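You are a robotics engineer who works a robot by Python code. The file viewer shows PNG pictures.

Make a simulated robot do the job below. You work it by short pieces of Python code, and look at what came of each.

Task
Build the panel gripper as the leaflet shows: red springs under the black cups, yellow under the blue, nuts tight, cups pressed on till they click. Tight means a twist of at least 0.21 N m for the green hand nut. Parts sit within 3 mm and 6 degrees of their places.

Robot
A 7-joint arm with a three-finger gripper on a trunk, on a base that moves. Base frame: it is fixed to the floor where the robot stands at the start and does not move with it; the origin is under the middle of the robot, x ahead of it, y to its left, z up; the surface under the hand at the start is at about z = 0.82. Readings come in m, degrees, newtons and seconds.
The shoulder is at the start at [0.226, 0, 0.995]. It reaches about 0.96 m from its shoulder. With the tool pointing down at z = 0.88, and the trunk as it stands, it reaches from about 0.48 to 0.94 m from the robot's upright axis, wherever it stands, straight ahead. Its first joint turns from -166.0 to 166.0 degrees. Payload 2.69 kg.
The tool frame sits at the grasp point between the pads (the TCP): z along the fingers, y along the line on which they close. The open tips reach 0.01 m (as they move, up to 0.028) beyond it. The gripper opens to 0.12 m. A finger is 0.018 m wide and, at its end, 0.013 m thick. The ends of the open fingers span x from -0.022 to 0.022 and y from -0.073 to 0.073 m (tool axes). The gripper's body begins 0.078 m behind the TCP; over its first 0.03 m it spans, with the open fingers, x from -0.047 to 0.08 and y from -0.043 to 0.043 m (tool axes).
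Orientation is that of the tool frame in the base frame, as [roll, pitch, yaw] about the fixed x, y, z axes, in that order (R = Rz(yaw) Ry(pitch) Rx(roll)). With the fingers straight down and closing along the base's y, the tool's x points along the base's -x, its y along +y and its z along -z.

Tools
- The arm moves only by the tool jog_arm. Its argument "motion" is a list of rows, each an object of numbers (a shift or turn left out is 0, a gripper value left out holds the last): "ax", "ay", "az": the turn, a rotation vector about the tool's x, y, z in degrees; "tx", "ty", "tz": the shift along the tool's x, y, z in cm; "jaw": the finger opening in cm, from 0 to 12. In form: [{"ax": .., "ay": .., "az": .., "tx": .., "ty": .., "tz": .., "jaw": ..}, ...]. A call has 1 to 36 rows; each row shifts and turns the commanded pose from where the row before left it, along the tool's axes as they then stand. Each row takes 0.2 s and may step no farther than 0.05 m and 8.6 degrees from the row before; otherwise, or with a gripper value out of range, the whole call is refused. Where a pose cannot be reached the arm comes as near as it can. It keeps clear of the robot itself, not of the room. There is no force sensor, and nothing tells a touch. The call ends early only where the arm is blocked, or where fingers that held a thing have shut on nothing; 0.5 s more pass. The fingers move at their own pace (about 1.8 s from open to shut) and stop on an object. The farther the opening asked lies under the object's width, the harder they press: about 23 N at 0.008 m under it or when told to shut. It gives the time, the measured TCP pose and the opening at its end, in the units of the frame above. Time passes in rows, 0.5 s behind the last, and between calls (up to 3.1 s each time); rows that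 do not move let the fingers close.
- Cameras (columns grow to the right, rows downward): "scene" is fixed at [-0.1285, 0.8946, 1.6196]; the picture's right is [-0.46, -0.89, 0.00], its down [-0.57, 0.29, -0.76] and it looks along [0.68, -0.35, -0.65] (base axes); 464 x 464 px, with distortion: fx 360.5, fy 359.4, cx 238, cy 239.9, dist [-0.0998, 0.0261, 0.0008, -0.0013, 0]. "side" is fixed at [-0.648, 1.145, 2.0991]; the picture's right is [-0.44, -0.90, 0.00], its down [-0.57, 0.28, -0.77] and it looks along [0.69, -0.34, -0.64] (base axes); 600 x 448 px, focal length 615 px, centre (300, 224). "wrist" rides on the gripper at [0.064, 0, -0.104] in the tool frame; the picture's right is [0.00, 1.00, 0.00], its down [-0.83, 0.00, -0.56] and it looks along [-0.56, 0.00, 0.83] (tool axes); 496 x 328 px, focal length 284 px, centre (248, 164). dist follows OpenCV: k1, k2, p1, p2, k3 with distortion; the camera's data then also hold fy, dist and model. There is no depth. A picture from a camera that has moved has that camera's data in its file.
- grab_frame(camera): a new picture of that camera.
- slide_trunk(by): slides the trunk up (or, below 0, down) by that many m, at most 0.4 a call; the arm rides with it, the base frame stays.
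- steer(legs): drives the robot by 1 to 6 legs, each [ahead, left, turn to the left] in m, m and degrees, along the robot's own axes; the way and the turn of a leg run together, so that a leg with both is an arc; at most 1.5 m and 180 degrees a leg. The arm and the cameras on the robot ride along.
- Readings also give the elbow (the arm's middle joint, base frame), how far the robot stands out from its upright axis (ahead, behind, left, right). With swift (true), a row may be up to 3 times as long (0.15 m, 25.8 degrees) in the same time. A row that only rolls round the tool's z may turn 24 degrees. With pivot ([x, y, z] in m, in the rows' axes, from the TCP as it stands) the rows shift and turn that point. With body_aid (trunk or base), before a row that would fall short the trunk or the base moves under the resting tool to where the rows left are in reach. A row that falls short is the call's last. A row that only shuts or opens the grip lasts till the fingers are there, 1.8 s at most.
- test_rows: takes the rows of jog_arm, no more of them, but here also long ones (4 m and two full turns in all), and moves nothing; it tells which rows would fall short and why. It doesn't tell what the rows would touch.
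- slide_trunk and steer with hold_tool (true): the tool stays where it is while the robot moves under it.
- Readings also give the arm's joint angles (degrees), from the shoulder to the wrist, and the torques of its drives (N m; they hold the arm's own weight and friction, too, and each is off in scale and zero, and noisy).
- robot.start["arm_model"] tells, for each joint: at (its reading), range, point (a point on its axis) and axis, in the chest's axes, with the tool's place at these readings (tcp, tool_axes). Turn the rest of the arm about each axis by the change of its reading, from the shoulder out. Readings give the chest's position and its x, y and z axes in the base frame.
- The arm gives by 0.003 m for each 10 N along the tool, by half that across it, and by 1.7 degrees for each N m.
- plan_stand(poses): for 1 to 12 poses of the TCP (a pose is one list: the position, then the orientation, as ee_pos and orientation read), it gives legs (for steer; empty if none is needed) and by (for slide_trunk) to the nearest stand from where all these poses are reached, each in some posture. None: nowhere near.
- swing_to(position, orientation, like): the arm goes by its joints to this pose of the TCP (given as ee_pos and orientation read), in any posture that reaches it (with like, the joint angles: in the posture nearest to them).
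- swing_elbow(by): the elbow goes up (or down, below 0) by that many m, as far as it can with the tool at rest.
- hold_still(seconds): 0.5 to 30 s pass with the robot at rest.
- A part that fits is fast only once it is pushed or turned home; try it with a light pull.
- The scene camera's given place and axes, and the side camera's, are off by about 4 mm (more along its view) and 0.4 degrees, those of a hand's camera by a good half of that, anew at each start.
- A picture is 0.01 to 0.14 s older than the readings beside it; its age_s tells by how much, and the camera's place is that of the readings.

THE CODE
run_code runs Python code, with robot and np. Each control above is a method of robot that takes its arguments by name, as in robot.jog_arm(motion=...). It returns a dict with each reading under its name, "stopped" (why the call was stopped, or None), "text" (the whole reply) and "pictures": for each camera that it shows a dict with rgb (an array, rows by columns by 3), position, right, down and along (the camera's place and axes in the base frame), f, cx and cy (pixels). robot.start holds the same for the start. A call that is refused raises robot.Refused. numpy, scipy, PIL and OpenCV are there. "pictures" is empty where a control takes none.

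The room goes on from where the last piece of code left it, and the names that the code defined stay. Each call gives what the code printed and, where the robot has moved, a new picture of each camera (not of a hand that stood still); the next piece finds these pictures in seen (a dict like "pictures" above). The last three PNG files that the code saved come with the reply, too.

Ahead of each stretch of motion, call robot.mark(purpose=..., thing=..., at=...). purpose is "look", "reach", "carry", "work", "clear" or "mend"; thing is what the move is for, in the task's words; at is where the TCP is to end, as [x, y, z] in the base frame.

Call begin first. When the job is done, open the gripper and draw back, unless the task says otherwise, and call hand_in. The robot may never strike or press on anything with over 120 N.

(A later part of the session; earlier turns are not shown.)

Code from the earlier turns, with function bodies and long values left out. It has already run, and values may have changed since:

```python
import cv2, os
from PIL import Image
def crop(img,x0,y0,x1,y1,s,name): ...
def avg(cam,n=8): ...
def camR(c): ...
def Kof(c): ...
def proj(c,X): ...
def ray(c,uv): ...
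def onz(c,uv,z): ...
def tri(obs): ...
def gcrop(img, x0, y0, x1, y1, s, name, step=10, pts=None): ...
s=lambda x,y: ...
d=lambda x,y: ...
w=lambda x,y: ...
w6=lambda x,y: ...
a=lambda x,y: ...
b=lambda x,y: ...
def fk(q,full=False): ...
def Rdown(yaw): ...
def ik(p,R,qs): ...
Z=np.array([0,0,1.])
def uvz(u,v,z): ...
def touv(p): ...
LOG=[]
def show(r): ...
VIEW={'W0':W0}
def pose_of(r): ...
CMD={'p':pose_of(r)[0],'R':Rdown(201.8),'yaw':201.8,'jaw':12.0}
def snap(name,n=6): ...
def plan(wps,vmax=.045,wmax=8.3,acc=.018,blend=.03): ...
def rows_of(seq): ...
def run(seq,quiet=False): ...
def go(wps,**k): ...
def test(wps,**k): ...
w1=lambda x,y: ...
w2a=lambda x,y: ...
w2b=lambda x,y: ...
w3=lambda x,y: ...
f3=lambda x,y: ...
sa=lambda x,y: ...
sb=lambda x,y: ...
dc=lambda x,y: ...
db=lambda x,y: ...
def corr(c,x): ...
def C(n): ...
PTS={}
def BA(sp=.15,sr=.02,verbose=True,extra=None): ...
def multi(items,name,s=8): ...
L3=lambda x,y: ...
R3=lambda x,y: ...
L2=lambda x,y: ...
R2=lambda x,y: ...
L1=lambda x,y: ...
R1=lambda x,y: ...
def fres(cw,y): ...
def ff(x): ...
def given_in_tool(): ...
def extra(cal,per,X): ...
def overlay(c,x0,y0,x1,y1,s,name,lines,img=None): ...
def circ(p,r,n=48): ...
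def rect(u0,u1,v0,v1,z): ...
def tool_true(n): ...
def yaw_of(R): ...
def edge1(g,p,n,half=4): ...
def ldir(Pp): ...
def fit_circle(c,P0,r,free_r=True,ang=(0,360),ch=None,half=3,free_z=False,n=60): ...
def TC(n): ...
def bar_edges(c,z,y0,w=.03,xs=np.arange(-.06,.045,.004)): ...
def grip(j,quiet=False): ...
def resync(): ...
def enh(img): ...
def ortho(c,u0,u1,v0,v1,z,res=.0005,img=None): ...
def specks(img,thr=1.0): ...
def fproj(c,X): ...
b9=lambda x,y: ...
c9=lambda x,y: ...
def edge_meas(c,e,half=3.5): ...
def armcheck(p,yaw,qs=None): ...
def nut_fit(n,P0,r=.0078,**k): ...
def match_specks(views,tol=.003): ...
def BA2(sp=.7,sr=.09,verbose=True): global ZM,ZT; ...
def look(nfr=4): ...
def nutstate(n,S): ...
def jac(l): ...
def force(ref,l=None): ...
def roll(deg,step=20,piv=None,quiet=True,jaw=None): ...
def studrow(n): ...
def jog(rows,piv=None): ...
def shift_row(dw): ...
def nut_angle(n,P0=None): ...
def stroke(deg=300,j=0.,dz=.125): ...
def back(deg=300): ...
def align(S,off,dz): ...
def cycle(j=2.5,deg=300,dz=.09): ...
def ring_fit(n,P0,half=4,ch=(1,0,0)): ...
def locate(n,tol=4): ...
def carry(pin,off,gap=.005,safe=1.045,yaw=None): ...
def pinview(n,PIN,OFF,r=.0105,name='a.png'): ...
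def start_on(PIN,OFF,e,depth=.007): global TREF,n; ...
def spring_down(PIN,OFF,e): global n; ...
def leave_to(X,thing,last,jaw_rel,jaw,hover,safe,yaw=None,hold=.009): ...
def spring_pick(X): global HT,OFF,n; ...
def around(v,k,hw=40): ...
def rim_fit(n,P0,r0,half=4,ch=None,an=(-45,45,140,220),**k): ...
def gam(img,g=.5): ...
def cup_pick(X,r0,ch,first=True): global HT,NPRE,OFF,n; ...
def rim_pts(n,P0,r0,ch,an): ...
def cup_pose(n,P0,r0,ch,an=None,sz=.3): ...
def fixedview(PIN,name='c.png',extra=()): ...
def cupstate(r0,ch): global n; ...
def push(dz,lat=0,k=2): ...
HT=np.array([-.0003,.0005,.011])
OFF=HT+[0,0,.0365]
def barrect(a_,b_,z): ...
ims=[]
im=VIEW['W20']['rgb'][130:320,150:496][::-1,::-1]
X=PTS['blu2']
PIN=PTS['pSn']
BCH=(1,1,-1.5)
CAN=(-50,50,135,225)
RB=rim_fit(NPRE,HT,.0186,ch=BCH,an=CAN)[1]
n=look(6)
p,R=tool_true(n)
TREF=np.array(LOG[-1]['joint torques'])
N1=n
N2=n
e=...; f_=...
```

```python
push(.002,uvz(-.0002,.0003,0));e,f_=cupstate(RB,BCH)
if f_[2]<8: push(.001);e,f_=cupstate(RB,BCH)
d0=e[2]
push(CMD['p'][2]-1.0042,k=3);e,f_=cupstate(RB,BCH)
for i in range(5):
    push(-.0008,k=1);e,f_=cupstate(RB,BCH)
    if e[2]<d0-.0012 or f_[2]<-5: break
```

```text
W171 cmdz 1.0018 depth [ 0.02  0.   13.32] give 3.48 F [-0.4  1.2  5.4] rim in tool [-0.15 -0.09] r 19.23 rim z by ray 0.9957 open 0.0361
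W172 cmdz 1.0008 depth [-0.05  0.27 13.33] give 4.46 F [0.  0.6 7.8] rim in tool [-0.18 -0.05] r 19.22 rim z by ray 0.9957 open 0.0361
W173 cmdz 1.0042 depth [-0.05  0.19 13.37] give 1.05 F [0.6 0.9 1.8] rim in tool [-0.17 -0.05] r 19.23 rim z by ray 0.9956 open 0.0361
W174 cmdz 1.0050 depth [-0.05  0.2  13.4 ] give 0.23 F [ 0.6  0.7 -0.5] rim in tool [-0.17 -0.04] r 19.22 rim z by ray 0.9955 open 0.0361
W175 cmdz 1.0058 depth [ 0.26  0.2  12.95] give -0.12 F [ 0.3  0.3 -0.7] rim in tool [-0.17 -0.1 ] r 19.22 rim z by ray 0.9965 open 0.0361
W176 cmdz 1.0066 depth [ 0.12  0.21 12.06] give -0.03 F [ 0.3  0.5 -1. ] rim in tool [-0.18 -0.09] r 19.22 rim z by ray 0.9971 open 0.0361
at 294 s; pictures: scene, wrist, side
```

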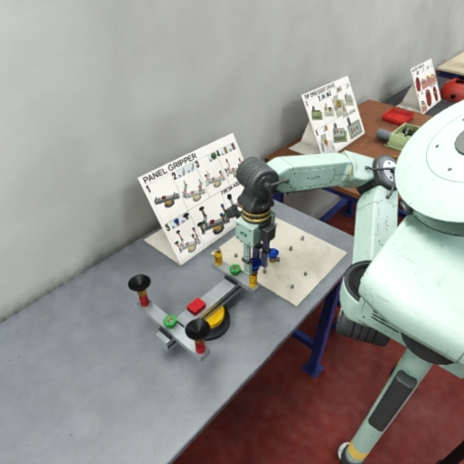

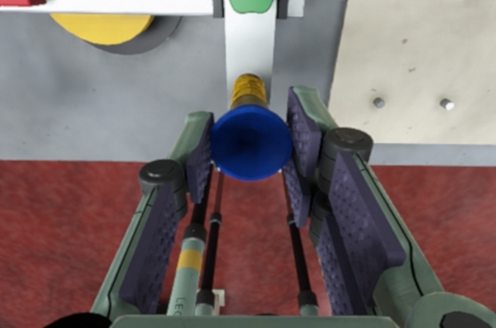

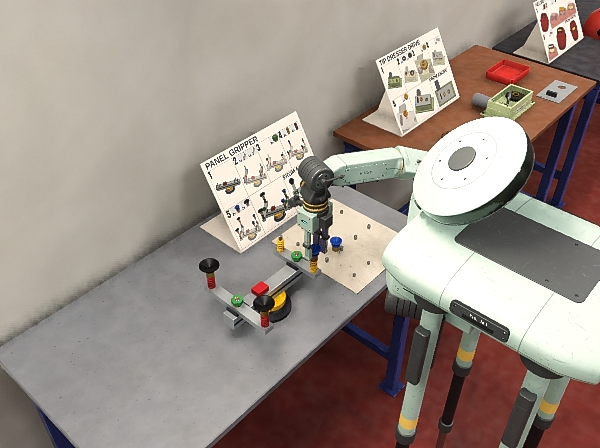

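```python
from PIL import Image
print(CMD)
print(list(PTS.keys()))
for c in ['scene','side','wrist']:
    r=robot.grab_frame(camera=c)
    im=r['pictures'][c]['rgb']
    Image.fromarray(im).resize((im.shape[1]*2,im.shape[0]*2),Image.LANCZOS).save(f'/tmp/now_{c}.png')
import os
print(sorted(os.listdir('/tmp'))[:200])
print(os.getcwd(), os.listdir('.')[:200])
```

```text
{'p': array([0.4356, 0.5603, 1.0066]), 'R': array([[ 0.9272,  0.3746,  0.    ],
       [ 0.3746, -0.9272, -0.    ],
       [-0.    ,  0.    , -1.    ]]), 'yaw': np.float64(22.0), 'jaw': np.float64(0.0)}
['m1', 'm2', 'm3', 'm4', 'nutA', 'nutB', 'blk1', 'blk2', 'blu1', 'blu2', 'red1', 'red2', 'yel1', 'yel2', 'Lhole', 'Shole', 'Lc2', 'Lc1', 'Sc2', 'Sc3', 'Sc1', 'Lp2top', 'Sp2top', 'studL', 'bc1', 'bc2', 'r1', 'r2', 'r3', 'r4', 'rb1', 'rb2', 'rb3', 'studS', 'pSn', 'pSf', 'pLf', 'pLn', 'sp0', 'sp1', 'sp2', 'sp3', 'sp4', 'sp5', 'sp6', 'sp7', 'sp8', 'sp9', 'sp10', 'sp11', 'sp12', 'sp13', 'sp14', 'sp15', 'sp16', 'sp17', 'sp18', 'sp19', 'sp20', 'sp21', 'sp22', 'sp23', 'sp24', 'sp25', 'sp26', 'sp27', 'sp28', 'sp29', 'sp30', 'sp31', 'sp32', 'sp33', 'sp34', 'sp35', 'sp36', 'sp37', 'sp38', 'sp39', 'sp40', 'sp41', 'sp42', 'sp43', 'sp44', 'sp45', 'sp46', 'sp47', 'sp48', 'sp49', 'sp50', 'sp51', 'sp52', 'sp53', 'sp54', 'sp55', 'sp56', 'sp57', 'sp58', 'sp59', 'sp60', 'sp61', 'sp62', 'sp63', 'sp64', 'sp65', 'sp66', 'sp67', 'sp68', 'sp69', 'sp70', 'sp71', 'sp72', 'sp73', 'sp74', 'sp75', 'sp76', 'sp77', 'sp78', 'sp79', 'sp80', 'sp81', 'sp82', 'sp83', 'sp84', 'sp85', 'sp86', 'sp87', 'sp88', 'sp89', 'sp90', 'sp91', 'sp92', 'sp93', 'sp94', 'sp95', 'sp96', 'sp97', 'sp98', 'sp99', 'sp100', 'sp101', 'sp102', 'sp103', 'sp104', 'sp105', 'sp106', 'sp107', 'sp108', 'sp109', 'sp110', 'sp111', 'sp112', 'sp113', 'sp114', 'sp115', 'sp116',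 'sp117', 'sp118', 'sp119', 'sp120', 'sp121', 'sp122', 'sp123', 'sp124', 'sp125', 'sp126', 'sp127', 'sp128', 'sp129', 'sp130', 'sp131', 'sp132', 'sp133', 'sp134', 'sp135', 'sp136', 'sp137', 'sp138', 'sp139', 'sp140', 'sp141', 'sp142', 'sp143', 'sp144', 'sp145', 'sp146', 'sp147', 'sp148', 'sp149', 'sp150', 'sp151', 'sp152', 'sp153', 'sp154', 'sp155', 'sp156', 'sp157', 'sp158', 'sp159', 'sp160', 'sp161', 'sp162', 'sp163', 'sp164', 'sp165', 'sp166', 'sp167', 'sp168', 'sp169', 'sp170', 'sp171', 'sp172', 'sp173', 'sp174', 'sp175', 'sp176', 'sp177', 'sp178', 'sp179', 'sp180', 'sp181', 'sp182', 'sp183', 'sp184', 'sp185', 'sp186', 'sp187', 'sp188', 'sp189', 'sp190', 'sp191', 'sp192', 'sp193', 'sp194', 'sp195', 'sp196', 'sp197', 'sp198', 'sp199', 'sp200', 'sp201', 'sp202', 'sp203', 'sp204', 'sp205', 'sp206', 'sp207', 'sp208', 'sp209', 'sp210', 'sp211', 'sp212', 'sp213', 'sp214', 'sp215', 'sp216', 'sp217', 'sp218', 'sp219', 'sp220', 'sp221', 'sp222', 'sp223', 'sp224', 'sp225', 'sp226', 'sp227', 'sp228', 'sp229', 'sp230', 'sp231', 'sp232', 'sp233', 'sp234', 'sp235', 'sp236', 'sp237', 'sp238', 'sp239', 'sp240', 'sp241', 'sp242', 'sp243', 'sp244', 'sp245', 'sp246', 'sp247', 'sp248', 'sp249', 'sp250', 'sp251', 'sp252', 'sp253', 'sp254', 'sp255', 'sp256', 'sp257', 'sp258', 'sp259', 'sp260', 'sp261', 'sp262', 'sp263', 'sp264', 'sp265', 'sp266', 'sp267', 'sp268', 'sp269', 'sp270', 'sp271', 'sp272', 'sp273', 'sp274', 'sp275', 'sp276', 'sp277', 'sp278', 'sp279', 'sp280', 'sp281', 'sp282', 'sp283', 'sp284', 'sp285', 'sp286', 'sp287', 'sp288', 'sp289', 'sp290', 'sp291', 'sp292', 'sp293', 'sp294', 'sp295', 'sp296', 'sp297', 'sp298', 'sp299', 'sp300', 'sp301', 'sp302', 'sp303', 'sp304', 'sp305', 'sp306', 'sp307', 'sp308', 'sp309', 'sp310', 'sp311', 'sp312', 'sp313', 'sp314', 'sp315', 'sp316',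 'sp317', 'sp318', 'sp319', 'sp320', 'sp321', 'sp322', 'sp323', 'sp324', 'sp325', 'sp326', 'sp327', 'sp328', 'sp329', 'sp330', 'sp331', 'sp332', 'sp333', 'sp334', 'sp335', 'sp336', 'sp337', 'sp338', 'sp339', 'sp340', 'sp341', 'sp342', 'sp343', 'sp344', 'sp345', 'sp346', 'sp347', 'sp348', 'sp349', 'sp350', 'sp351', 'sp352', 'sp353', 'sp354', 'sp355', 'sp356', 'sp357', 'sp358', 'sp359', 'sp360', 'sp361', 'sp362', 'sp363', 'sp364', 'sp365', 'sp366', 'sp367', 'sp368', 'sp369', 'sp370', 'sp371', 'sp372', 'sp373', 'sp374', 'sp375', 'sp376', 'sp377', 'sp378', 'sp379', 'sp380', 'sp381', 'sp382', 'sp383', 'sp384', 'sp385', 'sp386', 'sp387', 'sp388', 'sp389', 'sp390', 'sp391', 'sp392', 'sp393', 'sp394', 'sp395', 'sp396', 'sp397', 'sp398', 'sp399', 'sp400', 'sp401', 'sp402', 'sp403', 'sp404', 'sp405', 'sp406', 'sp407', 'sp408', 'spm409', 'spm410', 'spm411', 'spm412', 'spm413', 'spm414', 'spm415', 'spm416', 'spm417', 'spm418', 'spm419', 'spm420', 'spm421', 'spm422', 'spm423', 'spm424', 'spm425', 'spm426', 'spm427', 'spm428', 'spm429', 'spm430', 'spm431', 'spm432', 'spm433', 'spm434', 'spm435', 'spm436', 'spm437', 'spm438', 'spm439', 'spm440', 'spm441', 'spm442', 'spm443', 'spm444', 'spm445', 'spm446', 'spm447', 'spm448', 'spm449', 'spm450', 'spm451', 'spm452', 'spm453', 'spm454', 'spm455', 'spm456', 'spm457', 'spm458', 'spm459', 'spm460', 'spm461', 'spm462', 'spm463', 'spm464', 'spm465', 'spm466', 'spm467', 'spm468', 'spm469', 'spm470', 'spm471', 'spm472', 'spm473', 'spm474', 'spm475', 'spm476', 'spm477', 'spm478', 'spm479', 'spm480', 'spm481', 'spm482', 'spm483', 'spm484', 'spm485', 'spm486', 'spm487', 'spm488', 'spm489', 'spm490', 'spm491', 'spm492', 'spm493', 'spm494', 'spm495', 'spm496', 'spm497', 'spm498', 'spm499', 'spm500', 'spm501', 'spm502', 'spm503', 'spm504', 'spm505', 'spm506',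 'spm507', 'spm508', 'spm509', 'spm510', 'spm511', 'spm512', 'spm513', 'spm514', 'spm515', 'spm516', 'spm517', 'spm518', 'spm519', 'spm520', 'spm521', 'spm522', 'spm523', 'spm524', 'spm525', 'spm526', 'spm527', 'spm528', 'spm529', 'spm530', 'spm531', 'spm532', 'spm533', 'spm534', 'spm535', 'spm536', 'spm537', 'spm538', 'spm539', 'spm540', 'spm541', 'spm542', 'spm543', 'spm544', 'spm545', 'spm546', 'spm547', 'spm548', 'spm549', 'spm550', 'spm551', 'spm552', 'spm553', 'spm554', 'spm555', 'spm556', 'spm557', 'spm558', 'spm559', 'spm560', 'spm561', 'spm562', 'spm563', 'spm564', 'spm565', 'spm566', 'spm567', 'spm568', 'spm569', 'spm570', 'spm571', 'spm572', 'spm573', 'spm574', 'spm575', 'spm576', 'spm577', 'spm578', 'spm579', 'spm580', 'spm581', 'spm582', 'spm583', 'spm584', 'spm585', 'spm586', 'spm587', 'spm588', 'spm589', 'spm590', 'spm591', 'spm592', 'spm593', 'spm594', 'spm595', 'spm596', 'spm597', 'spm598', 'spm599', 'spm600', 'spm601', 'spm602', 'spm603', 'spm604', 'spm605', 'spm606', 'spm607', 'spm608', 'spm609', 'spm610', 'spm611', 'spm612', 'spm613', 'spm614', 'spm615', 'spm616', 'spm617', 'spm618', 'spm619', 'spm620', 'spm621', 'spm622', 'spm623', 'spm624', 'spm625', 'spm626', 'spm627', 'spm628', 'spm629', 'spm630', 'spm631', 'spm632', 'spm633', 'spm634', 'spm635', 'spm636', 'spm637', 'spm638', 'spm639', 'spm640', 'spm641', 'spm642', 'spm643', 'spm644', 'spm645', 'spm646', 'spm647', 'spm648', 'spm649', 'spm650', 'spm651', 'spm652', 'spm653', 'spm654', 'spm655', 'spm656', 'spm657', 'spm658', 'spm659', 'spm660', 'spm661', 'spm662', 'spm663', 'spm664', 'spm665', 'spm666', 'spm667', 'spm668', 'spm669', 'spm670', 'spm671', 'spm672', 'spm673', 'spm674', 'spm675', 'spm676', 'spm677', 'spm678', 'spm679', 'spm680', 'spm681', 'spm682', 'spm683', 'spm684', 'spm685', 'spm686',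 'spm687', 'spm688', 'spm689', 'spm690', 'spm691', 'spm692']
['now_scene.png', 'now_side.png', 'now_wrist.png', 't.bmp', 'u.bmp']
/workdir/runs/start0 ['now.json', '.link', '.new', 'a.png', '.mark', 'c.png', '.shown', 'printed.txt', 'pics', 'b.png']
at 294 s; pictures: now_scene.png, now_side.png, now_wrist.png
```

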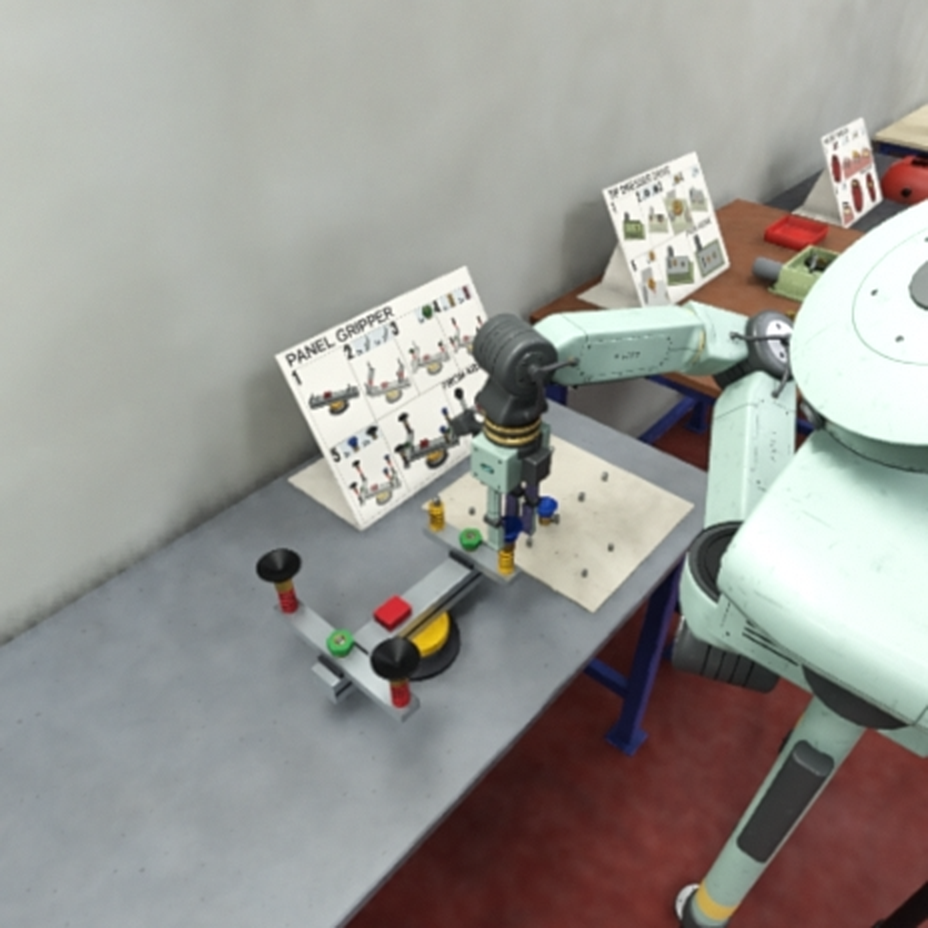

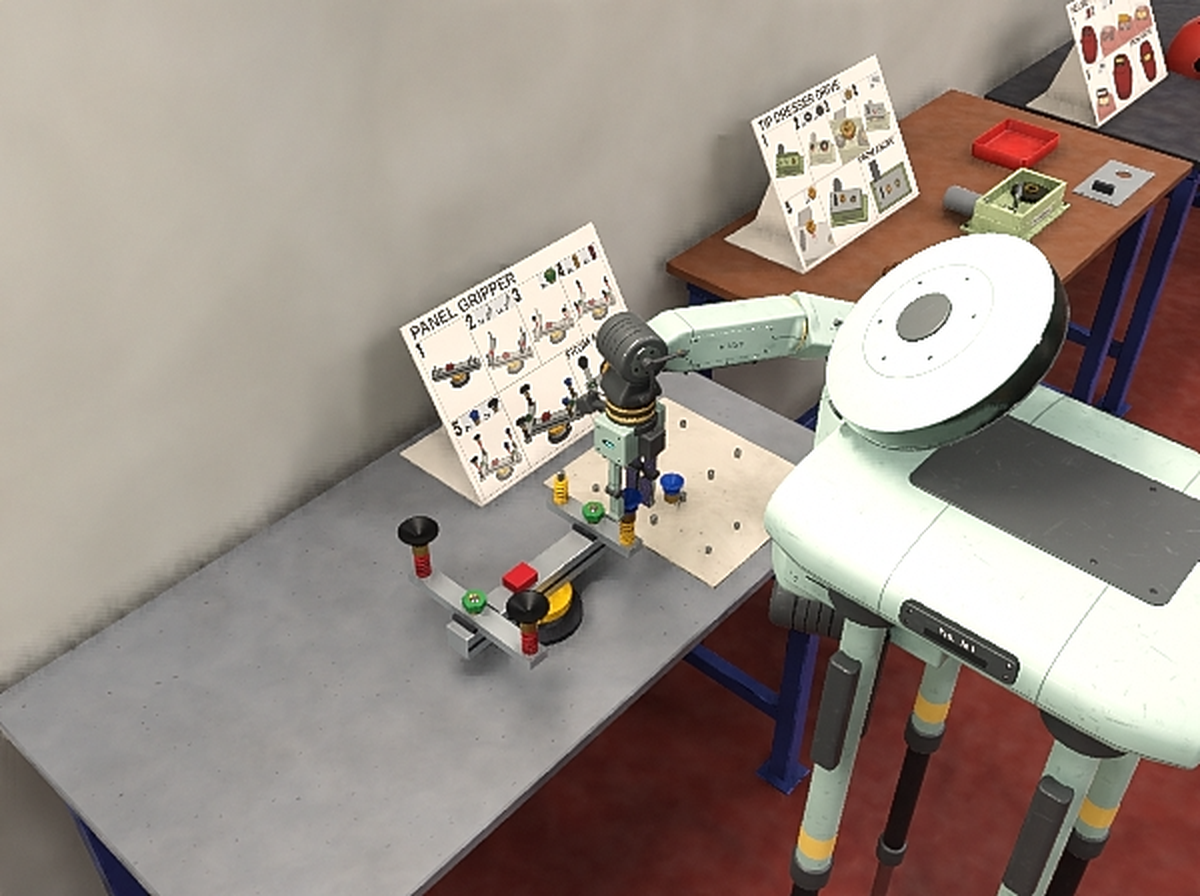

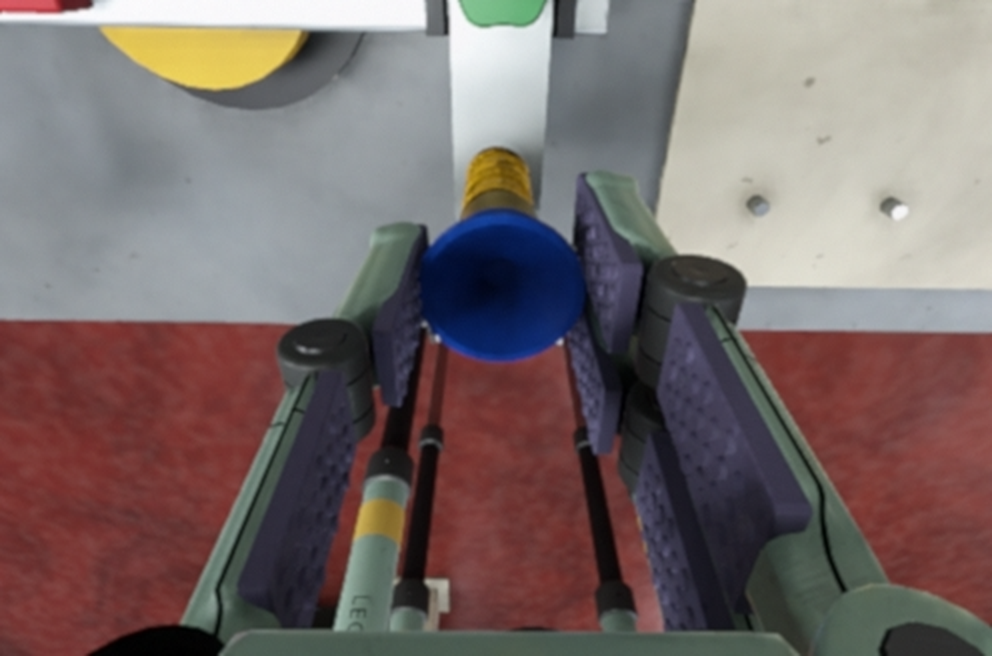

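```python
print(len(VIEW), list(VIEW.keys())[:150] if isinstance(VIEW,dict) else '')
s=avg('side',16); c=avg('scene',16)
def cr(im,x0,y0,x1,y1,k): 
    return Image.fromarray(im[y0:y1,x0:x1]).resize(((x1-x0)*k,(y1-y0)*k),Image.LANCZOS)
cr(s['rgb'],185,180,360,345,7).save('a.png')
cr(c['rgb'],120,195,290,370,7).save('b.png')
```

```text
179 ['W0', 'W1', 'W2', 'W3', 'S', 'D', 'W4', 'W5', 'W6', 'W7', 'W8', 'W9', 'W10', 'W11', 'W12', 'W13', 'W14', 'W15', 'W16', 'W17', 'W18', 'W19', 'W20', 'W21', 'W22', 'W23', 'W24', 'W25', 'W26', 'W27', 'W28', 'W29', 'W30', 'W31', 'W32', 'W33', 'W34', 'W35', 'W36', 'W37', 'W38', 'W39', 'W40', 'W41', 'W42', 'W43', 'W44', 'W45', 'W46', 'W47', 'W48', 'W49', 'W50', 'W51', 'W52', 'W53', 'W54', 'W55', 'W56', 'W57', 'W58', 'W59', 'W60', 'W61', 'W62', 'W63', 'W64', 'W65', 'W66', 'W67', 'W68', 'W69', 'W70', 'W71', 'W72', 'W73', 'W74', 'W75', 'W76', 'W77', 'W78', 'W79', 'W80', 'W81', 'W82', 'W83', 'W84', 'W85', 'W86', 'W87', 'W88', 'W89', 'W90', 'W91', 'W92', 'W93', 'W94', 'W95', 'W96', 'W97', 'W98', 'W99', 'W100', 'W101', 'W102', 'W103', 'W104', 'W105', 'W106', 'W107', 'W108', 'W109', 'W110', 'W111', 'W112', 'W113', 'W114', 'W115', 'W116', 'W117', 'W118', 'W119', 'W120', 'W121', 'W122', 'W123', 'W124', 'W125', 'W126', 'W127', 'W128', 'W129', 'W130', 'W131', 'W132', 'W133', 'W134', 'W135', 'W136', 'W137', 'W138', 'W139', 'W140', 'W141', 'W142', 'W143', 'W144', 'W145', 'W146', 'W147']
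at 294 s; pictures: a.png, b.png
```

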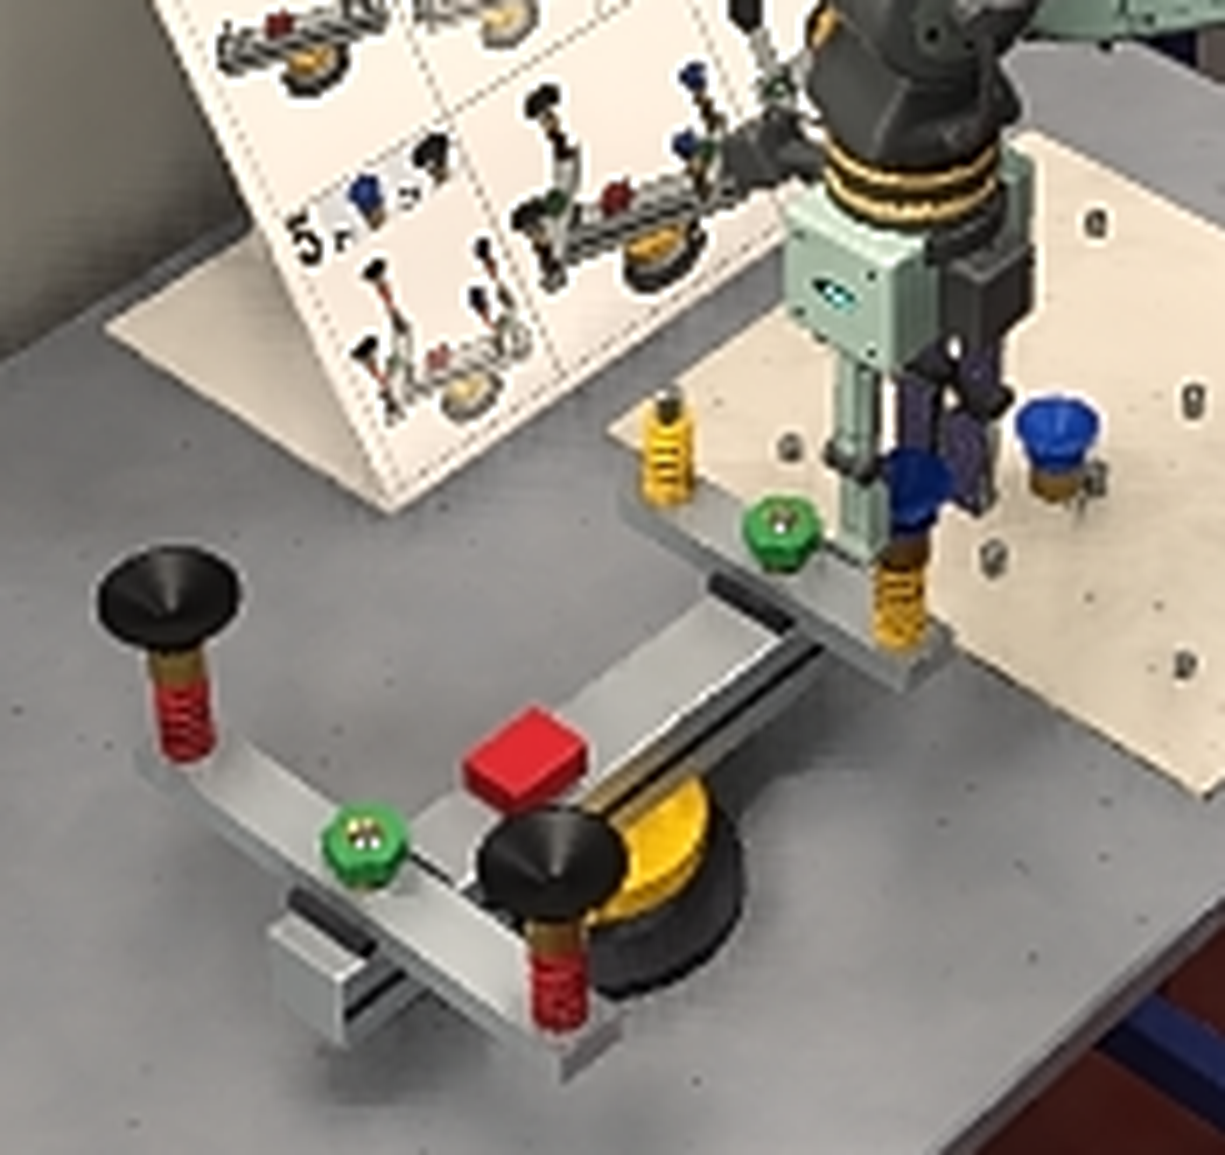

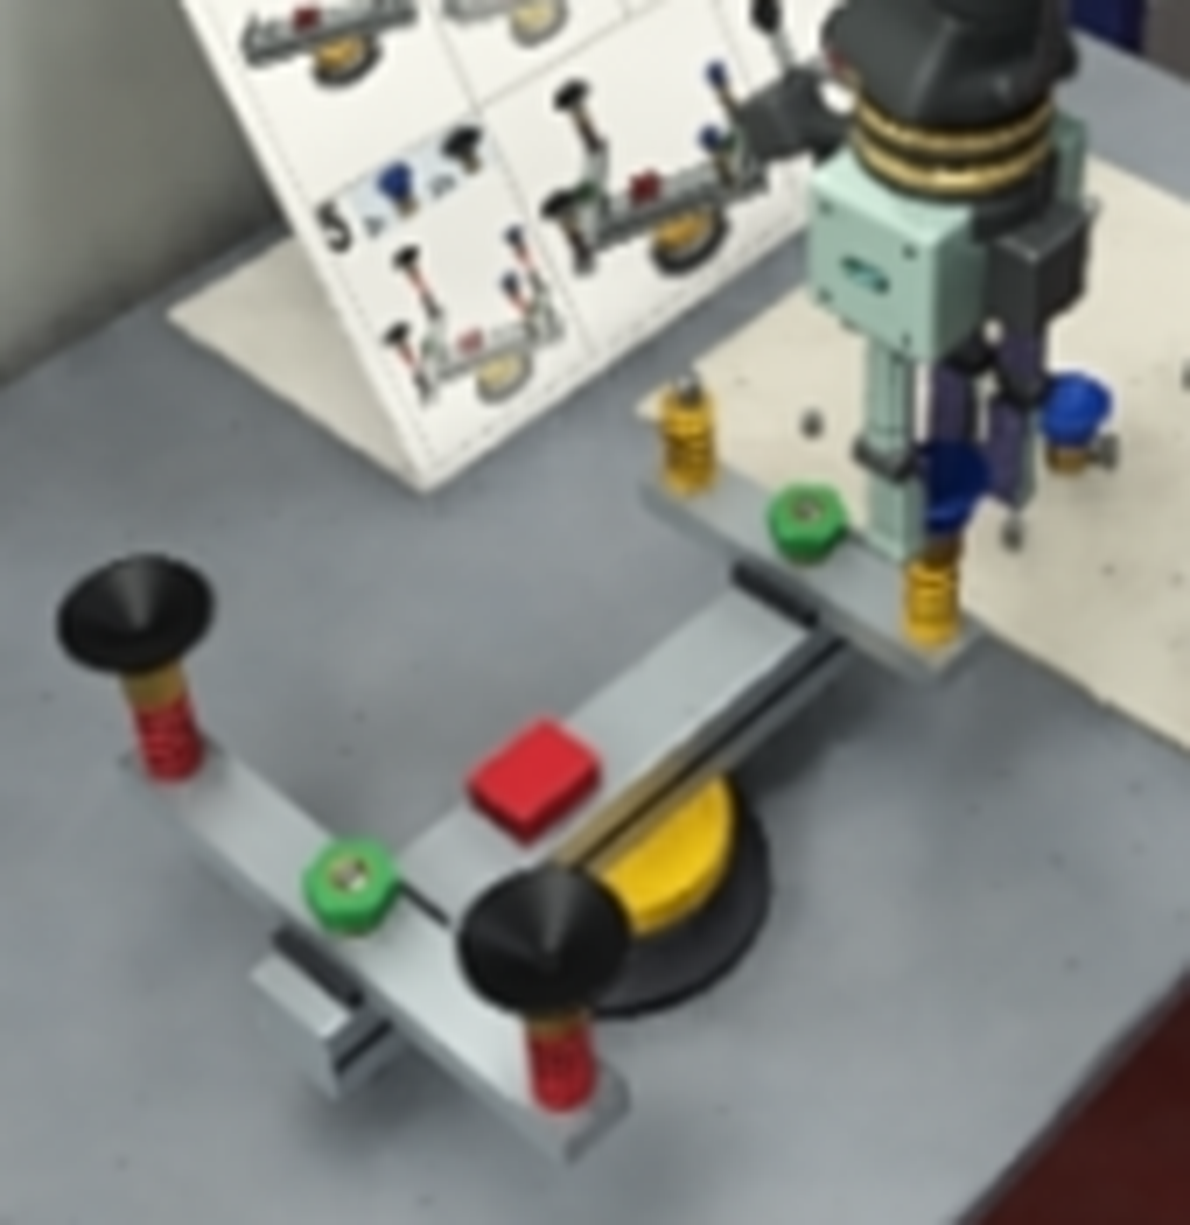

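```python
print(len(LOG), LOG[-1].keys())
print(LOG[-1]['text'])
for i,l in enumerate(LOG):
    if l['clock']>185:
        print(i,'%.1f'%l['clock'],(touv(np.array(l['ee_pos']))*1000).round(1),l['opening'],np.round(l['orientation'],1),np.round(l['joint torques'],1)[[1,3,5]])
```

```text
7.3 909.6] 0.0657 [179.8   0.3  22.3] [17.3 -2.3 -0.2]
91 201.7 [786.7 159.4 870.5] 0.0657 [179.9   0.3  22.4] [17.3 -0.9 -0.1]
92 202.9 [785.7 157.2 870.7] 0.052 [179.9   0.2  22.4] [17.6 -1.2 -0. ]
93 207.1 [ 778.1  585.5 1023.3] 0.052 [179.9   0.2  22.4] [18.4 -3.1 -0.1]
94 208.6 [ 777.1  586.4 1012.6] 0.052 [179.8   0.2  22.3] [17.7 -3.2 -0.1]
95 209.3 [ 777.1  586.4 1008.9] 0.052 [179.8   0.2  22.4] [18.1 -3.1 -0.2]
96 210.0 [ 777.2  586.6 1006.7] 0.052 [179.9   0.2  22.4] [18.  -2.9 -0.1]
97 210.6 [ 776.5  586.1 1004.3] 0.052 [179.9   0.3  22.4] [17.9 -3.3  0.2]
98 211.1 [ 776.3  586.4 1004.3] 0.052 [-180.     0.1   22.2] [16.6 -2.  -0.3]
99 211.8 [ 776.6  586.5 1004.3] 0.052 [-180.     0.2   22.3] [14.9 -2.2 -0.4]
100 212.2 [ 776.4  586.4 1004.3] 0.052 [-179.9    0.    22.3] [13.1 -0.6 -0.2]
101 212.7 [ 776.   586.3 1004.3] 0.052 [-179.9   -0.1   22.4] [11.5  0.3 -0. ]
102 213.9 [ 776.3  585.3 1006.6] 0.052 [180.    0.2  22.4] [18.9 -3.5  0. ]
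103 214.6 [ 777.4  586.  1008.4] 0.052 [180.    0.1  22.4] [19.  -3.4  0. ]
104 215.6 [ 778.5  585.1 1019.9] 0.052 [180.    0.2  22.4] [18.9 -3.6 -0. ]
105 216.5 [ 777.1  587.5 1016.8] 0.052 [180.    0.1  22.4] [18.  -2.9 -0.1]
106 217.6 [ 776.4  585.4 1005.4] 0.052 [-179.9   -0.1   22.4] [13.6 -0.6 -0.1]
107 218.5 [ 776.   585.7 1002.1] 0.052 [-179.7   -0.2   22.4] [11.3  0.1  0.2]
108 219.1 [ 777.6  586.1 1001.2] 0.052 [-179.7   -0.3   22.3] [11.2 -0.2  0. ]
109 220.4 [ 776.2  586.1 1002. ] 0.052 [-180.     0.1   22.4] [18.9 -3.4 -0.1]
110 221.0 [ 777.8  587.8 1006.1] 0.052 [-180.     0.1   22.4] [18.4 -3.7 -0.1]
111 222.3 [ 775.6  586.  1034.1] 0.052 [-179.9    0.1   22.4] [18.9 -3.7  0. ]
112 223.1 [ 777.4  586.4 1018.5] 0.052 [-180.     0.1   22.4] [18.8 -3.2 -0.1]
113 225.4 [ 777.3  586.4 1002.2] 0.052 [179.9   0.2  22.4] [17.5 -3.3 -0.7]
114 226.0 [ 777.7  587.4 1000. ] 0.052 [179.9   0.1  22.4] [17.2 -3.6 -0.6]
115 226.5 [ 777.7  587.3 1000. ] 0.052 [179.9   0.1  22.4] [17.  -3.2 -0.8]
116 227.0 [ 777.7  587.3 1000. ] 0.052 [-180.     0.1   22.4] [16.8 -3.1 -0.9]
117 227.5 [777.5 587.3 999.9] 0.052 [-179.9   -0.1   22.4] [16.6 -2.1 -0.4]
118 228.0 [777.4 587.3 999.9] 0.052 [-179.9   -0.1   22.4] [13.8 -1.9 -0.7]
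119 228.6 [777.4 587.2 999.9] 0.052 [-179.8   -0.2   22.4] [12.4 -0.9 -0.2]
120 229.6 [777.4 587.3 999.9] 0.052 [-179.9    0.    22.4] [17.7 -3.3 -0.1]
121 229.9 [777.4 587.3 999.9] 0.052 [-179.9    0.    22.4] [18.7 -3.4  0.1]
122 230.4 [ 776.1  586.9 1001.5] 0.052 [180.    0.1  22.4] [18.9 -3.8  0. ]
123 230.8 [ 775.5  586.4 1003.8] 0.052 [180.    0.1  22.4] [18.8 -3.4  0. ]
124 231.2 [ 776.1  586.1 1003.6] 0.052 [180.    0.1  22.4] [18.6 -3.5  0. ]
125 231.7 [ 777.1  586.9 1004.2] 0.052 [180.    0.1  22.4] [18.9 -3.3  0.1]
126 232.1 [ 777.3  586.7 1007.5] 0.052 [180.    0.1  22.4] [18.8 -3.7  0. ]
127 232.6 [ 777.2  587.1 1009.4] 0.052 [180.    0.1  22.4] [18.9 -3.3 -0. ]
128 233.1 [ 775.4  586.8 1010.5] 0.052 [180.    0.1  22.4] [19.2 -3.6  0. ]
129 233.6 [ 775.1  587.2 1011.8] 0.052 [180.    0.1  22.4] [18.8 -3.2 -0.1]
130 234.1 [ 776.7  587.5 1013.5] 0.052 [180.    0.1  22.4] [18.8 -3.5  0.1]
131 234.8 [ 776.3  586.6 1021.4] 0.052 [180.    0.1  22.4] [18.6 -3.5  0. ]
132 235.7 [ 778.2  586.3 1013.2] 0.052 [180.    0.1  22.3] [18.2 -3.  -0.1]
133 236.8 [ 777.8  586.1 1002. ] 0.052 [180.    0.2  22.4] [17.8 -2.9 -0.4]
134 237.6 [779.2 586.4 999.9] 0.0638 [180.    0.1  22.4] [18.6 -2.9 -0.1]
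135 238.7 [ 776.5  584.4 1032.6] 0.0638 [180.    0.1  22.4] [18.3 -3.6  0. ]
136 239.4 [ 776.5  584.4 1032.6] 0.0379 [180.    0.1  22.4] [17.9 -3.5 -0. ]
137 240.4 [ 775.5  585.1 1025.7] 0.0379 [180.    0.1  22.4] [18.2 -3.3 -0.1]
138 241.2 [ 774.9  585.  1025.5] 0.0379 [-180.    -0.2   22.4] [13.5 -1.2 -0.1]
139 241.8 [ 775.3  585.9 1025.2] 0.0379 [-180.    -0.3   22.4] [12.1 -0.2 -0.1]
140 242.5 [ 775.3  585.9 1025.1] 0.0384 [-180.    -0.3   22.4] [11.5 -0.1 -0.2]
141 242.9 [ 775.1  585.6 1025. ] 0.0384 [-179.8   -0.4   22.4] [ 9.6  1.3 -0.1]
142 243.4 [ 775.   585.8 1025. ] 0.0389 [-179.9   -0.5   22.3] [ 8.8  0.9 -0. ]
143 243.9 [ 775.3  585.7 1024.9] 0.0389 [-179.9   -0.5   22.4] [ 6.9  1.9 -0.3]
144 244.5 [ 775.   585.6 1024.8] 0.0395 [-179.9   -0.5   22.3] [ 5.1  2.5 -0.2]
145 245.8 [ 775.8  585.4 1030.9] 0.0381 [180.    0.1  22.4] [18.  -3.1 -0.2]
146 246.5 [ 775.9  585.2 1031.1] 0.0642 [180.    0.1  22.4] [18.4 -3.1 -0.1]
147 247.7 [ 776.6  585.6 1005.6] 0.0642 [180.    0.1  22.4] [18.  -3.  -0.1]
148 248.9 [ 776.7  584.6 1006.6] 0.0523 [180.    0.1  22.4] [18.4 -3.3 -0. ]
149 249.6 [ 776.8  586.6 1007.4] 0.0523 [179.9   0.2  22.4] [18.5 -3.9 -0.4]
150 250.1 [ 776.7  586.6 1007.9] 0.0523 [180.    0.1  22.4] [19.  -3.4 -0.1]
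151 251.4 [ 777.4  587.7 1050.1] 0.0523 [180.    0.1  22.4] [18.6 -3.4 -0. ]
152 252.5 [ 777.6  585.  1024.1] 0.0523 [180.    0.1  22.4] [17.5 -2.8 -0.1]
153 253.9 [ 777.4  586.2 1014.2] 0.0523 [179.9   0.1  22.3] [17.5 -3.2 -0.3]
154 254.4 [ 776.7  586.3 1013.6] 0.0646 [179.9   0.   22.4] [18.2 -3.6 -0. ]
155 258.8 [782.9  14.1 907.7] 0.0673 [-179.8    0.    22.4] [20.5 -1.5 -0.1]
156 260.0 [783.7  14.3 870.6] 0.0673 [-179.8    0.    22.4] [20.  -0.8 -0.2]
157 261.4 [783.6  14.3 870.7] 0.0524 [-179.7    0.    22.4] [20.1 -1.4 -0.1]
158 266.5 [ 574.   587.8 1026.1] 0.0524 [179.9   0.1  22.3] [12.3 -4.6 -0.1]
159 267.2 [ 577.4  588.3 1023. ] 0.0524 [179.9   0.1  22.3] [12.4 -4.8 -0.1]
160 268.4 [ 576.2  588.4 1012.2] 0.0524 [-180.     0.2   22.3] [12.2 -4.4  0.4]
161 269.0 [ 576.7  588.  1009. ] 0.0524 [-180.     0.2   22.3] [13.  -4.7  0.2]
162 269.6 [ 576.9  589.9 1007.7] 0.0524 [179.9   0.1  22.3] [12.9 -4.7  0.2]
163 270.3 [ 576.1  587.9 1007.2] 0.0524 [179.9   0.1  22.3] [12.1 -4.7 -0. ]
164 270.8 [ 576.1  587.9 1007.1] 0.0524 [179.9   0.   22.3] [12.7 -4.  -0.1]
165 271.4 [ 576.   587.9 1007. ] 0.0524 [-179.9   -0.1   22.3] [11.1 -2.6 -0.1]
166 271.9 [ 576.   587.8 1007. ] 0.0524 [-179.8   -0.1   22.3] [10.8 -2.1  0.2]
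167 272.5 [ 576.   587.7 1007. ] 0.0524 [-179.8    0.    22.2] [10.2 -1.9  0.4]
168 273.0 [ 575.8  587.6 1006.9] 0.0524 [-179.8    0.    22.2] [ 9.8 -1.1  0.3]
169 274.0 [ 575.9  588.  1006.9] 0.0524 [179.8   0.1  22.4] [12.7 -4.5 -0. ]
170 274.6 [ 576.5  588.1 1006.9] 0.0524 [179.8   0.3  22.2] [12.8 -4.5  0. ]
171 274.9 [ 576.4  588.1 1006.9] 0.0524 [179.8   0.2  22.2] [12.7 -5.   0.1]
172 275.3 [ 576.4  588.1 1007.7] 0.0524 [179.8   0.2  22.2] [13.1 -5.2  0.1]
173 275.6 [ 577.6  588.9 1007. ] 0.0524 [179.8   0.2  22.2] [13.1 -4.9  0. ]
174 276.0 [ 577.3  589.3 1007. ] 0.0524 [179.8   0.2  22.2] [13.2 -5.1  0.1]
175 276.3 [ 577.3  589.3 1007.1] 0.0524 [179.8   0.2  22.2] [12.7 -4.8 -0. ]
176 276.9 [ 575.3  587.4 1006.1] 0.0524 [179.9   0.   22.3] [11.5 -3.9  0. ]
177 277.7 [ 576.8  587.4 1005.1] 0.0645 [179.9   0.   22.3] [12.8 -5.  -0. ]
178 281.5 [609.7 178.7 908.2] 0.05 [179.8   0.1  22.4] [12.6 -3.  -0.1]
179 282.7 [611.8 180.3 871. ] 0.05 [179.8   0.   22.4] [13.2 -3.   0. ]
180 283.4 [610.2 179.7 871.6] 0.0361 [179.8   0.   22.4] [12.6 -3.2 -0.1]
181 286.2 [ 612.2  358.5 1020.7] 0.0361 [179.8   0.   22.4] [11.2 -5.3 -0.1]
182 286.9 [ 612.7  356.1 1022.2] 0.0361 [179.8   0.   22.4] [10.8 -5.7  0. ]
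183 288.1 [ 613.2  355.8 1013.5] 0.0361 [-179.8    0.2   22.4] [11.  -5.   0.1]
184 288.9 [ 614.1  357.4 1009.1] 0.0361 [180.    0.   22.5] [10.8 -5.3 -0.1]
185 289.5 [ 612.7  356.2 1007.8] 0.0361 [180.    0.   22.5] [11.1 -5.1 -0.1]
186 290.2 [ 614.6  357.  1006.1] 0.0361 [-179.9   -0.1   22.5] [10.8 -5.   0.4]
187 290.6 [ 612.1  356.5 1005.6] 0.0361 [-179.9    0.    22.5] [10.7 -4.7  0.4]
188 291.1 [ 612.1  356.5 1005.6] 0.0361 [-179.9   -0.1   22.5] [11.4 -4.1  0.2]
189 291.6 [ 612.   356.5 1005.6] 0.0361 [179.9  -0.1  22.3] [10.7 -3.6  0.1]
190 292.3 [ 612.   356.5 1005.6] 0.0361 [179.9   0.   22.4] [11.5 -5.   0.2]
191 292.6 [ 612.   356.5 1005.6] 0.0361 [179.9   0.   22.4] [11.4 -5.6  0.2]
192 293.1 [ 612.7  357.  1007.2] 0.0361 [179.9   0.   22.4] [11.5 -5.4  0. ]
193 293.6 [ 612.6  355.9 1007.3] 0.0361 [179.9   0.   22.4] [11.6 -5.7  0.1]
at 294 s; pictures: none, as the robot has not moved
```

```python
print(touv(PIN),HT,OFF,TREF)
robot.mark(purpose='work',thing='blue cup',at=list(CMD['p']-Z*.0105))
for dz in (.0065,.002,.002):
    push(dz,k=3 if dz>.003 else 2); e,f_=cupstate(RB,BCH); print('   ee z %.4f'%LOG[-1]['ee_pos'][2])
```

```text
[0.6126 0.3564 0.9726] [ 0.0003 -0.      0.0096] [ 0.0001 -0.      0.046 ] [ 0.07 11.24  7.9  -5.33 -0.05 -0.11 -0.08]
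W177 cmdz 1.0001 depth [ 0.22  0.21 13.39] give 5.14 F [-0.9 -0.5 14.5] rim in tool [-0.16 -0.06] r 19.21 rim z by ray 0.9961 open 0.0361
   ee z 1.0053
W178 cmdz 0.9981 depth [ 0.12  0.28 13.36] give 7.16 F [-2.6  1.4 20.9] rim in tool [-0.18 -0.04] r 19.24 rim z by ray 0.9961 open 0.0361
   ee z 1.0053
W179 cmdz 0.9961 depth [ 0.06  0.13 15.42] give 7.11 F [-1.8 -0.  19.1] rim in tool [-0.91 -0.02] r 19.60 rim z by ray 0.9952 open 0.0361
   ee z 1.0037
at 296 s; pictures: scene, wrist, side
```

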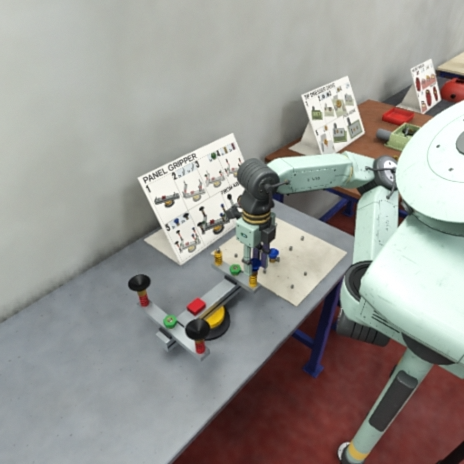

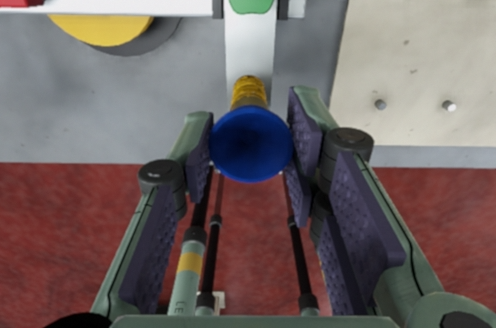

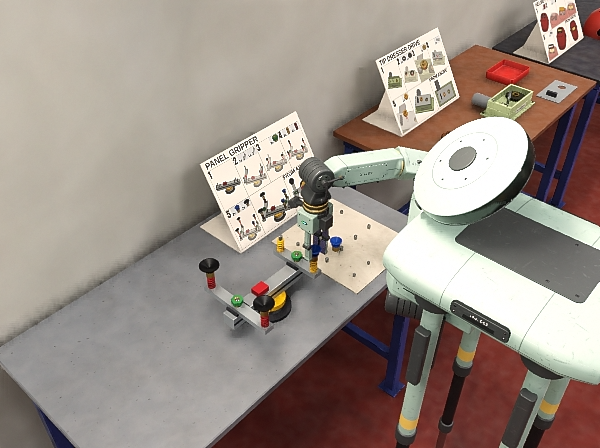

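```python
r=robot.grab_frame(camera='wrist'); print([k for k in r.keys()]); 
HT=HT-[0,0,.0016];OFF=OFF-[0,0,.0016]
robot.mark(purpose='work',thing='blue cup',at=list(CMD['p']+Z*.009))
for dz in (-.0064,-.001,-.001,-.001):
    push(dz,k=2 if dz<-.003 else 1); e,f_=cupstate(RB,BCH); print('   ee z %.4f'%LOG[-1]['ee_pos'][2],LOG[-1]['joint torques'])
    if e[2]<.0115: break
```

```text
['stopped', 'text', 'taken', 'pictures']
W180 cmdz 1.0025 depth [ 0.05  0.03 14.2 ] give 0.32 F [ 0.2  1.3 -1.5] rim in tool [-0.23 -0.08] r 19.42 rim z by ray 0.9949 open 0.0361
   ee z 1.0037 [-0.4, 11.83, 7.95, -5.67, -0.14, 0.26, -0.16]
W181 cmdz 1.0035 depth [ 0.04  0.24 13.67] give -0.14 F [ 0.4  0.5 -2.1] rim in tool [-0.22 -0.04] r 19.42 rim z by ray 0.9954 open 0.0361
   ee z 1.0037 [-0.52, 11.88, 8.29, -5.65, -0.05, 0.11, -0.12]
W182 cmdz 1.0045 depth [ 0.04  0.17 12.37] give 0.16 F [ 0.1  0.3 -0.8] rim in tool [-0.23 -0.06] r 19.43 rim z by ray 0.9968 open 0.0361
   ee z 1.0049 [-0.47, 11.39, 7.97, -5.54, -0.07, 0.02, -0.17]
W183 cmdz 1.0055 depth [-0.4  -0.47 11.56] give -0.03 F [-1.2 -0.4 -0.7] rim in tool [-0.2  -0.06] r 19.44 rim z by ray 0.9966 open 0.0361
   ee z 1.0064 [-0.6, 11.68, 7.82, -5.95, -0.29, -0.23, -0.11]
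at 298 s; pictures: scene, wrist, side
```

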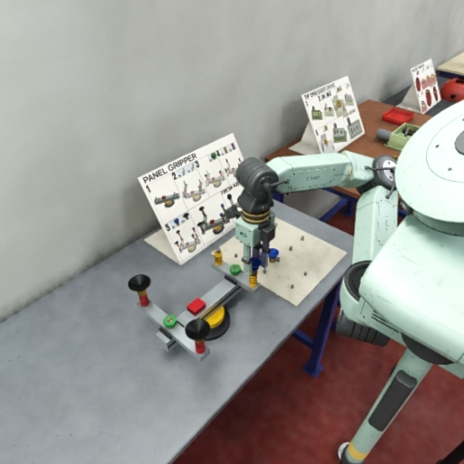

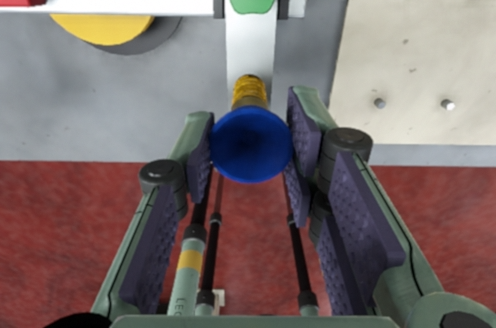

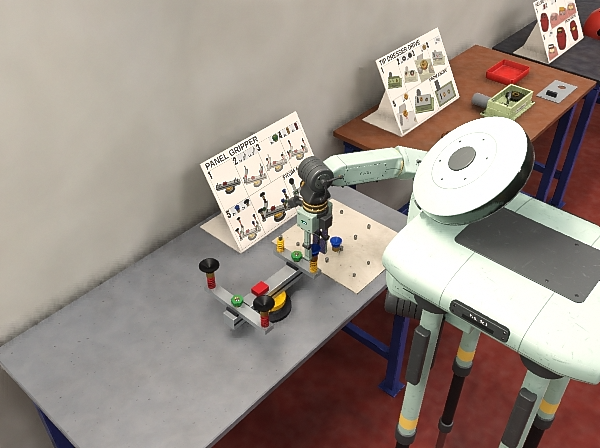

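```python
# leaflet corners by the two fixed cameras
def tri2(obs):
    A_=np.zeros((3,3));b_=np.zeros(3)
    for c,uv in obs:
        d=ray(c,uv);M=np.eye(3)-np.outer(d,d);A_+=M;b_+=M@c['position']
    return np.linalg.solve(A_,b_)
print([k for k in VIEW if k[0]!='W'])
cs,cd=C('S'),C('D')
TLc=tri2([(cs,(138,177)),(cd,(200.5,164))]);TRc=tri2([(cs,(233.5,133.5)),(cd,(295.5,111.5))]);BLc=tri2([(cs,(180.5,264.5)),(cd,(241,252.5))])
print(touv(TLc),touv(TRc),touv(BLc))
ex_,ey_=TRc-TLc,BLc-TLc
res=[]
for k in VIEW:
    if k[0]!='W':continue
    c=C(k);row=[k]
    for a,b in((.12,.8),(.42,.8),(.8,.8),(.87,.35),(.62,.35)):
        X_=TLc+a*ex_+b*ey_
        if (X_-c['position'])@c['along']<.03: row.append(None);continue
        uv=proj(c,X_);ok=0<uv[0]<496 and 0<uv[1]<328
        row.append((round(np.linalg.norm(proj(c,X_+ex_/np.linalg.norm(ex_)*.001)-uv),2),round(np.linalg.norm(proj(c,X_+ey_/np.linalg.norm(ey_)*.001)-uv),2)) if ok else None)
    if any(row[1:]): print(row)
```

```text
['S', 'D']
[1.0329 0.375  1.0917] [ 1.0436 -0.0537  1.0792] [0.8849 0.3775 0.8343]
['W0', (np.float64(0.54), np.float64(0.56)), (np.float64(0.48), np.float64(0.52)), (np.float64(0.42), np.float64(0.49)), None, None]
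['W1', (np.float64(0.45), np.float64(0.52)), (np.float64(0.45), np.float64(0.53)), None, None, None]
['W5', (np.float64(0.46), np.float64(0.87)), None, None, None, None]
['W10', (np.float64(0.85), np.float64(1.01)), None, None, None, None]
['W11', (np.float64(0.87), np.float64(1.05)), None, None, None, None]
['W14', (np.float64(2.14), np.float64(1.93)), None, None, None, None]
['W16', (np.float64(0.87), np.float64(0.95)), (np.float64(0.85), np.float64(0.96)), None, None, None]
['W17', (np.float64(0.86), np.float64(0.95)), (np.float64(0.84), np.float64(0.95)), None, None, None]
['W18', (np.float64(0.89), np.float64(0.99)), (np.float64(0.86), np.float64(0.99)), None, None, None]
['W19', (np.float64(0.93), np.float64(1.06)), (np.float64(0.9), np.float64(1.06)), None, None, None]
['W20', None, (np.float64(1.39), np.float64(1.58)), None, None, None]
['W23', (np.float64(1.14), np.float64(1.2)), None, None, None, None]
['W24', (np.float64(1.16), np.float64(1.23)), None, None, None, None]
['W25', (np.float64(1.19), np.float64(1.26)), None, None, None, None]
['W26', (np.float64(1.19), np.float64(1.27)), None, None, None, None]
['W27', (np.float64(1.21), np.float64(1.3)), None, None, None, None]
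['W28', (np.float64(1.22), np.float64(1.31)), None, None, None, None]
['W29', (np.float64(1.23), np.float64(1.33)), None, None, None, None]
['W30', (np.float64(1.23), np.float64(1.33)), None, None, None, None]
['W33', (np.float64(1.04), np.float64(1.13)), None, None, None, None]
at 298 s; pictures: none, as the robot has not moved
```

```python
def rect(k,a0,a1,b0,b1,s=5):
    c=C(k);W_=int((a1-a0)*np.linalg.norm(ex_)*1000*s);H_=int((b1-b0)*np.linalg.norm(ey_)*1000*s)
    a,b=np.meshgrid(np.linspace(a0,a1,W_),np.linspace(b0,b1,H_));X_=TLc+a[...,None]*ex_+b[...,None]*ey_
    uv=proj(c,X_.reshape(-1,3)).reshape(H_,W_,2).astype(np.float32)-.5
    return cv2.remap(VIEW[k]['rgb'],uv[...,0],uv[...,1],cv2.INTER_LANCZOS4)
Image.fromarray(np.vstack([rect('W19',-.02,.7,.48,1.02,4),rect('W20',-.02,.7,.48,1.02,4)])).save('a.png')
Image.fromarray(np.hstack([rect('W14',-.02,.32,.48,1.02,6),rect('W30',-.02,.32,.48,1.02,6)])).save('b.png')
Image.fromarray(np.vstack([rect('W0',-.02,1.02,.4,1.02,3),rect('S',-.02,1.02,0,1.02,3)])).save('c.png')
```

```text
at 298 s; pictures: a.png, b.png, c.png
```

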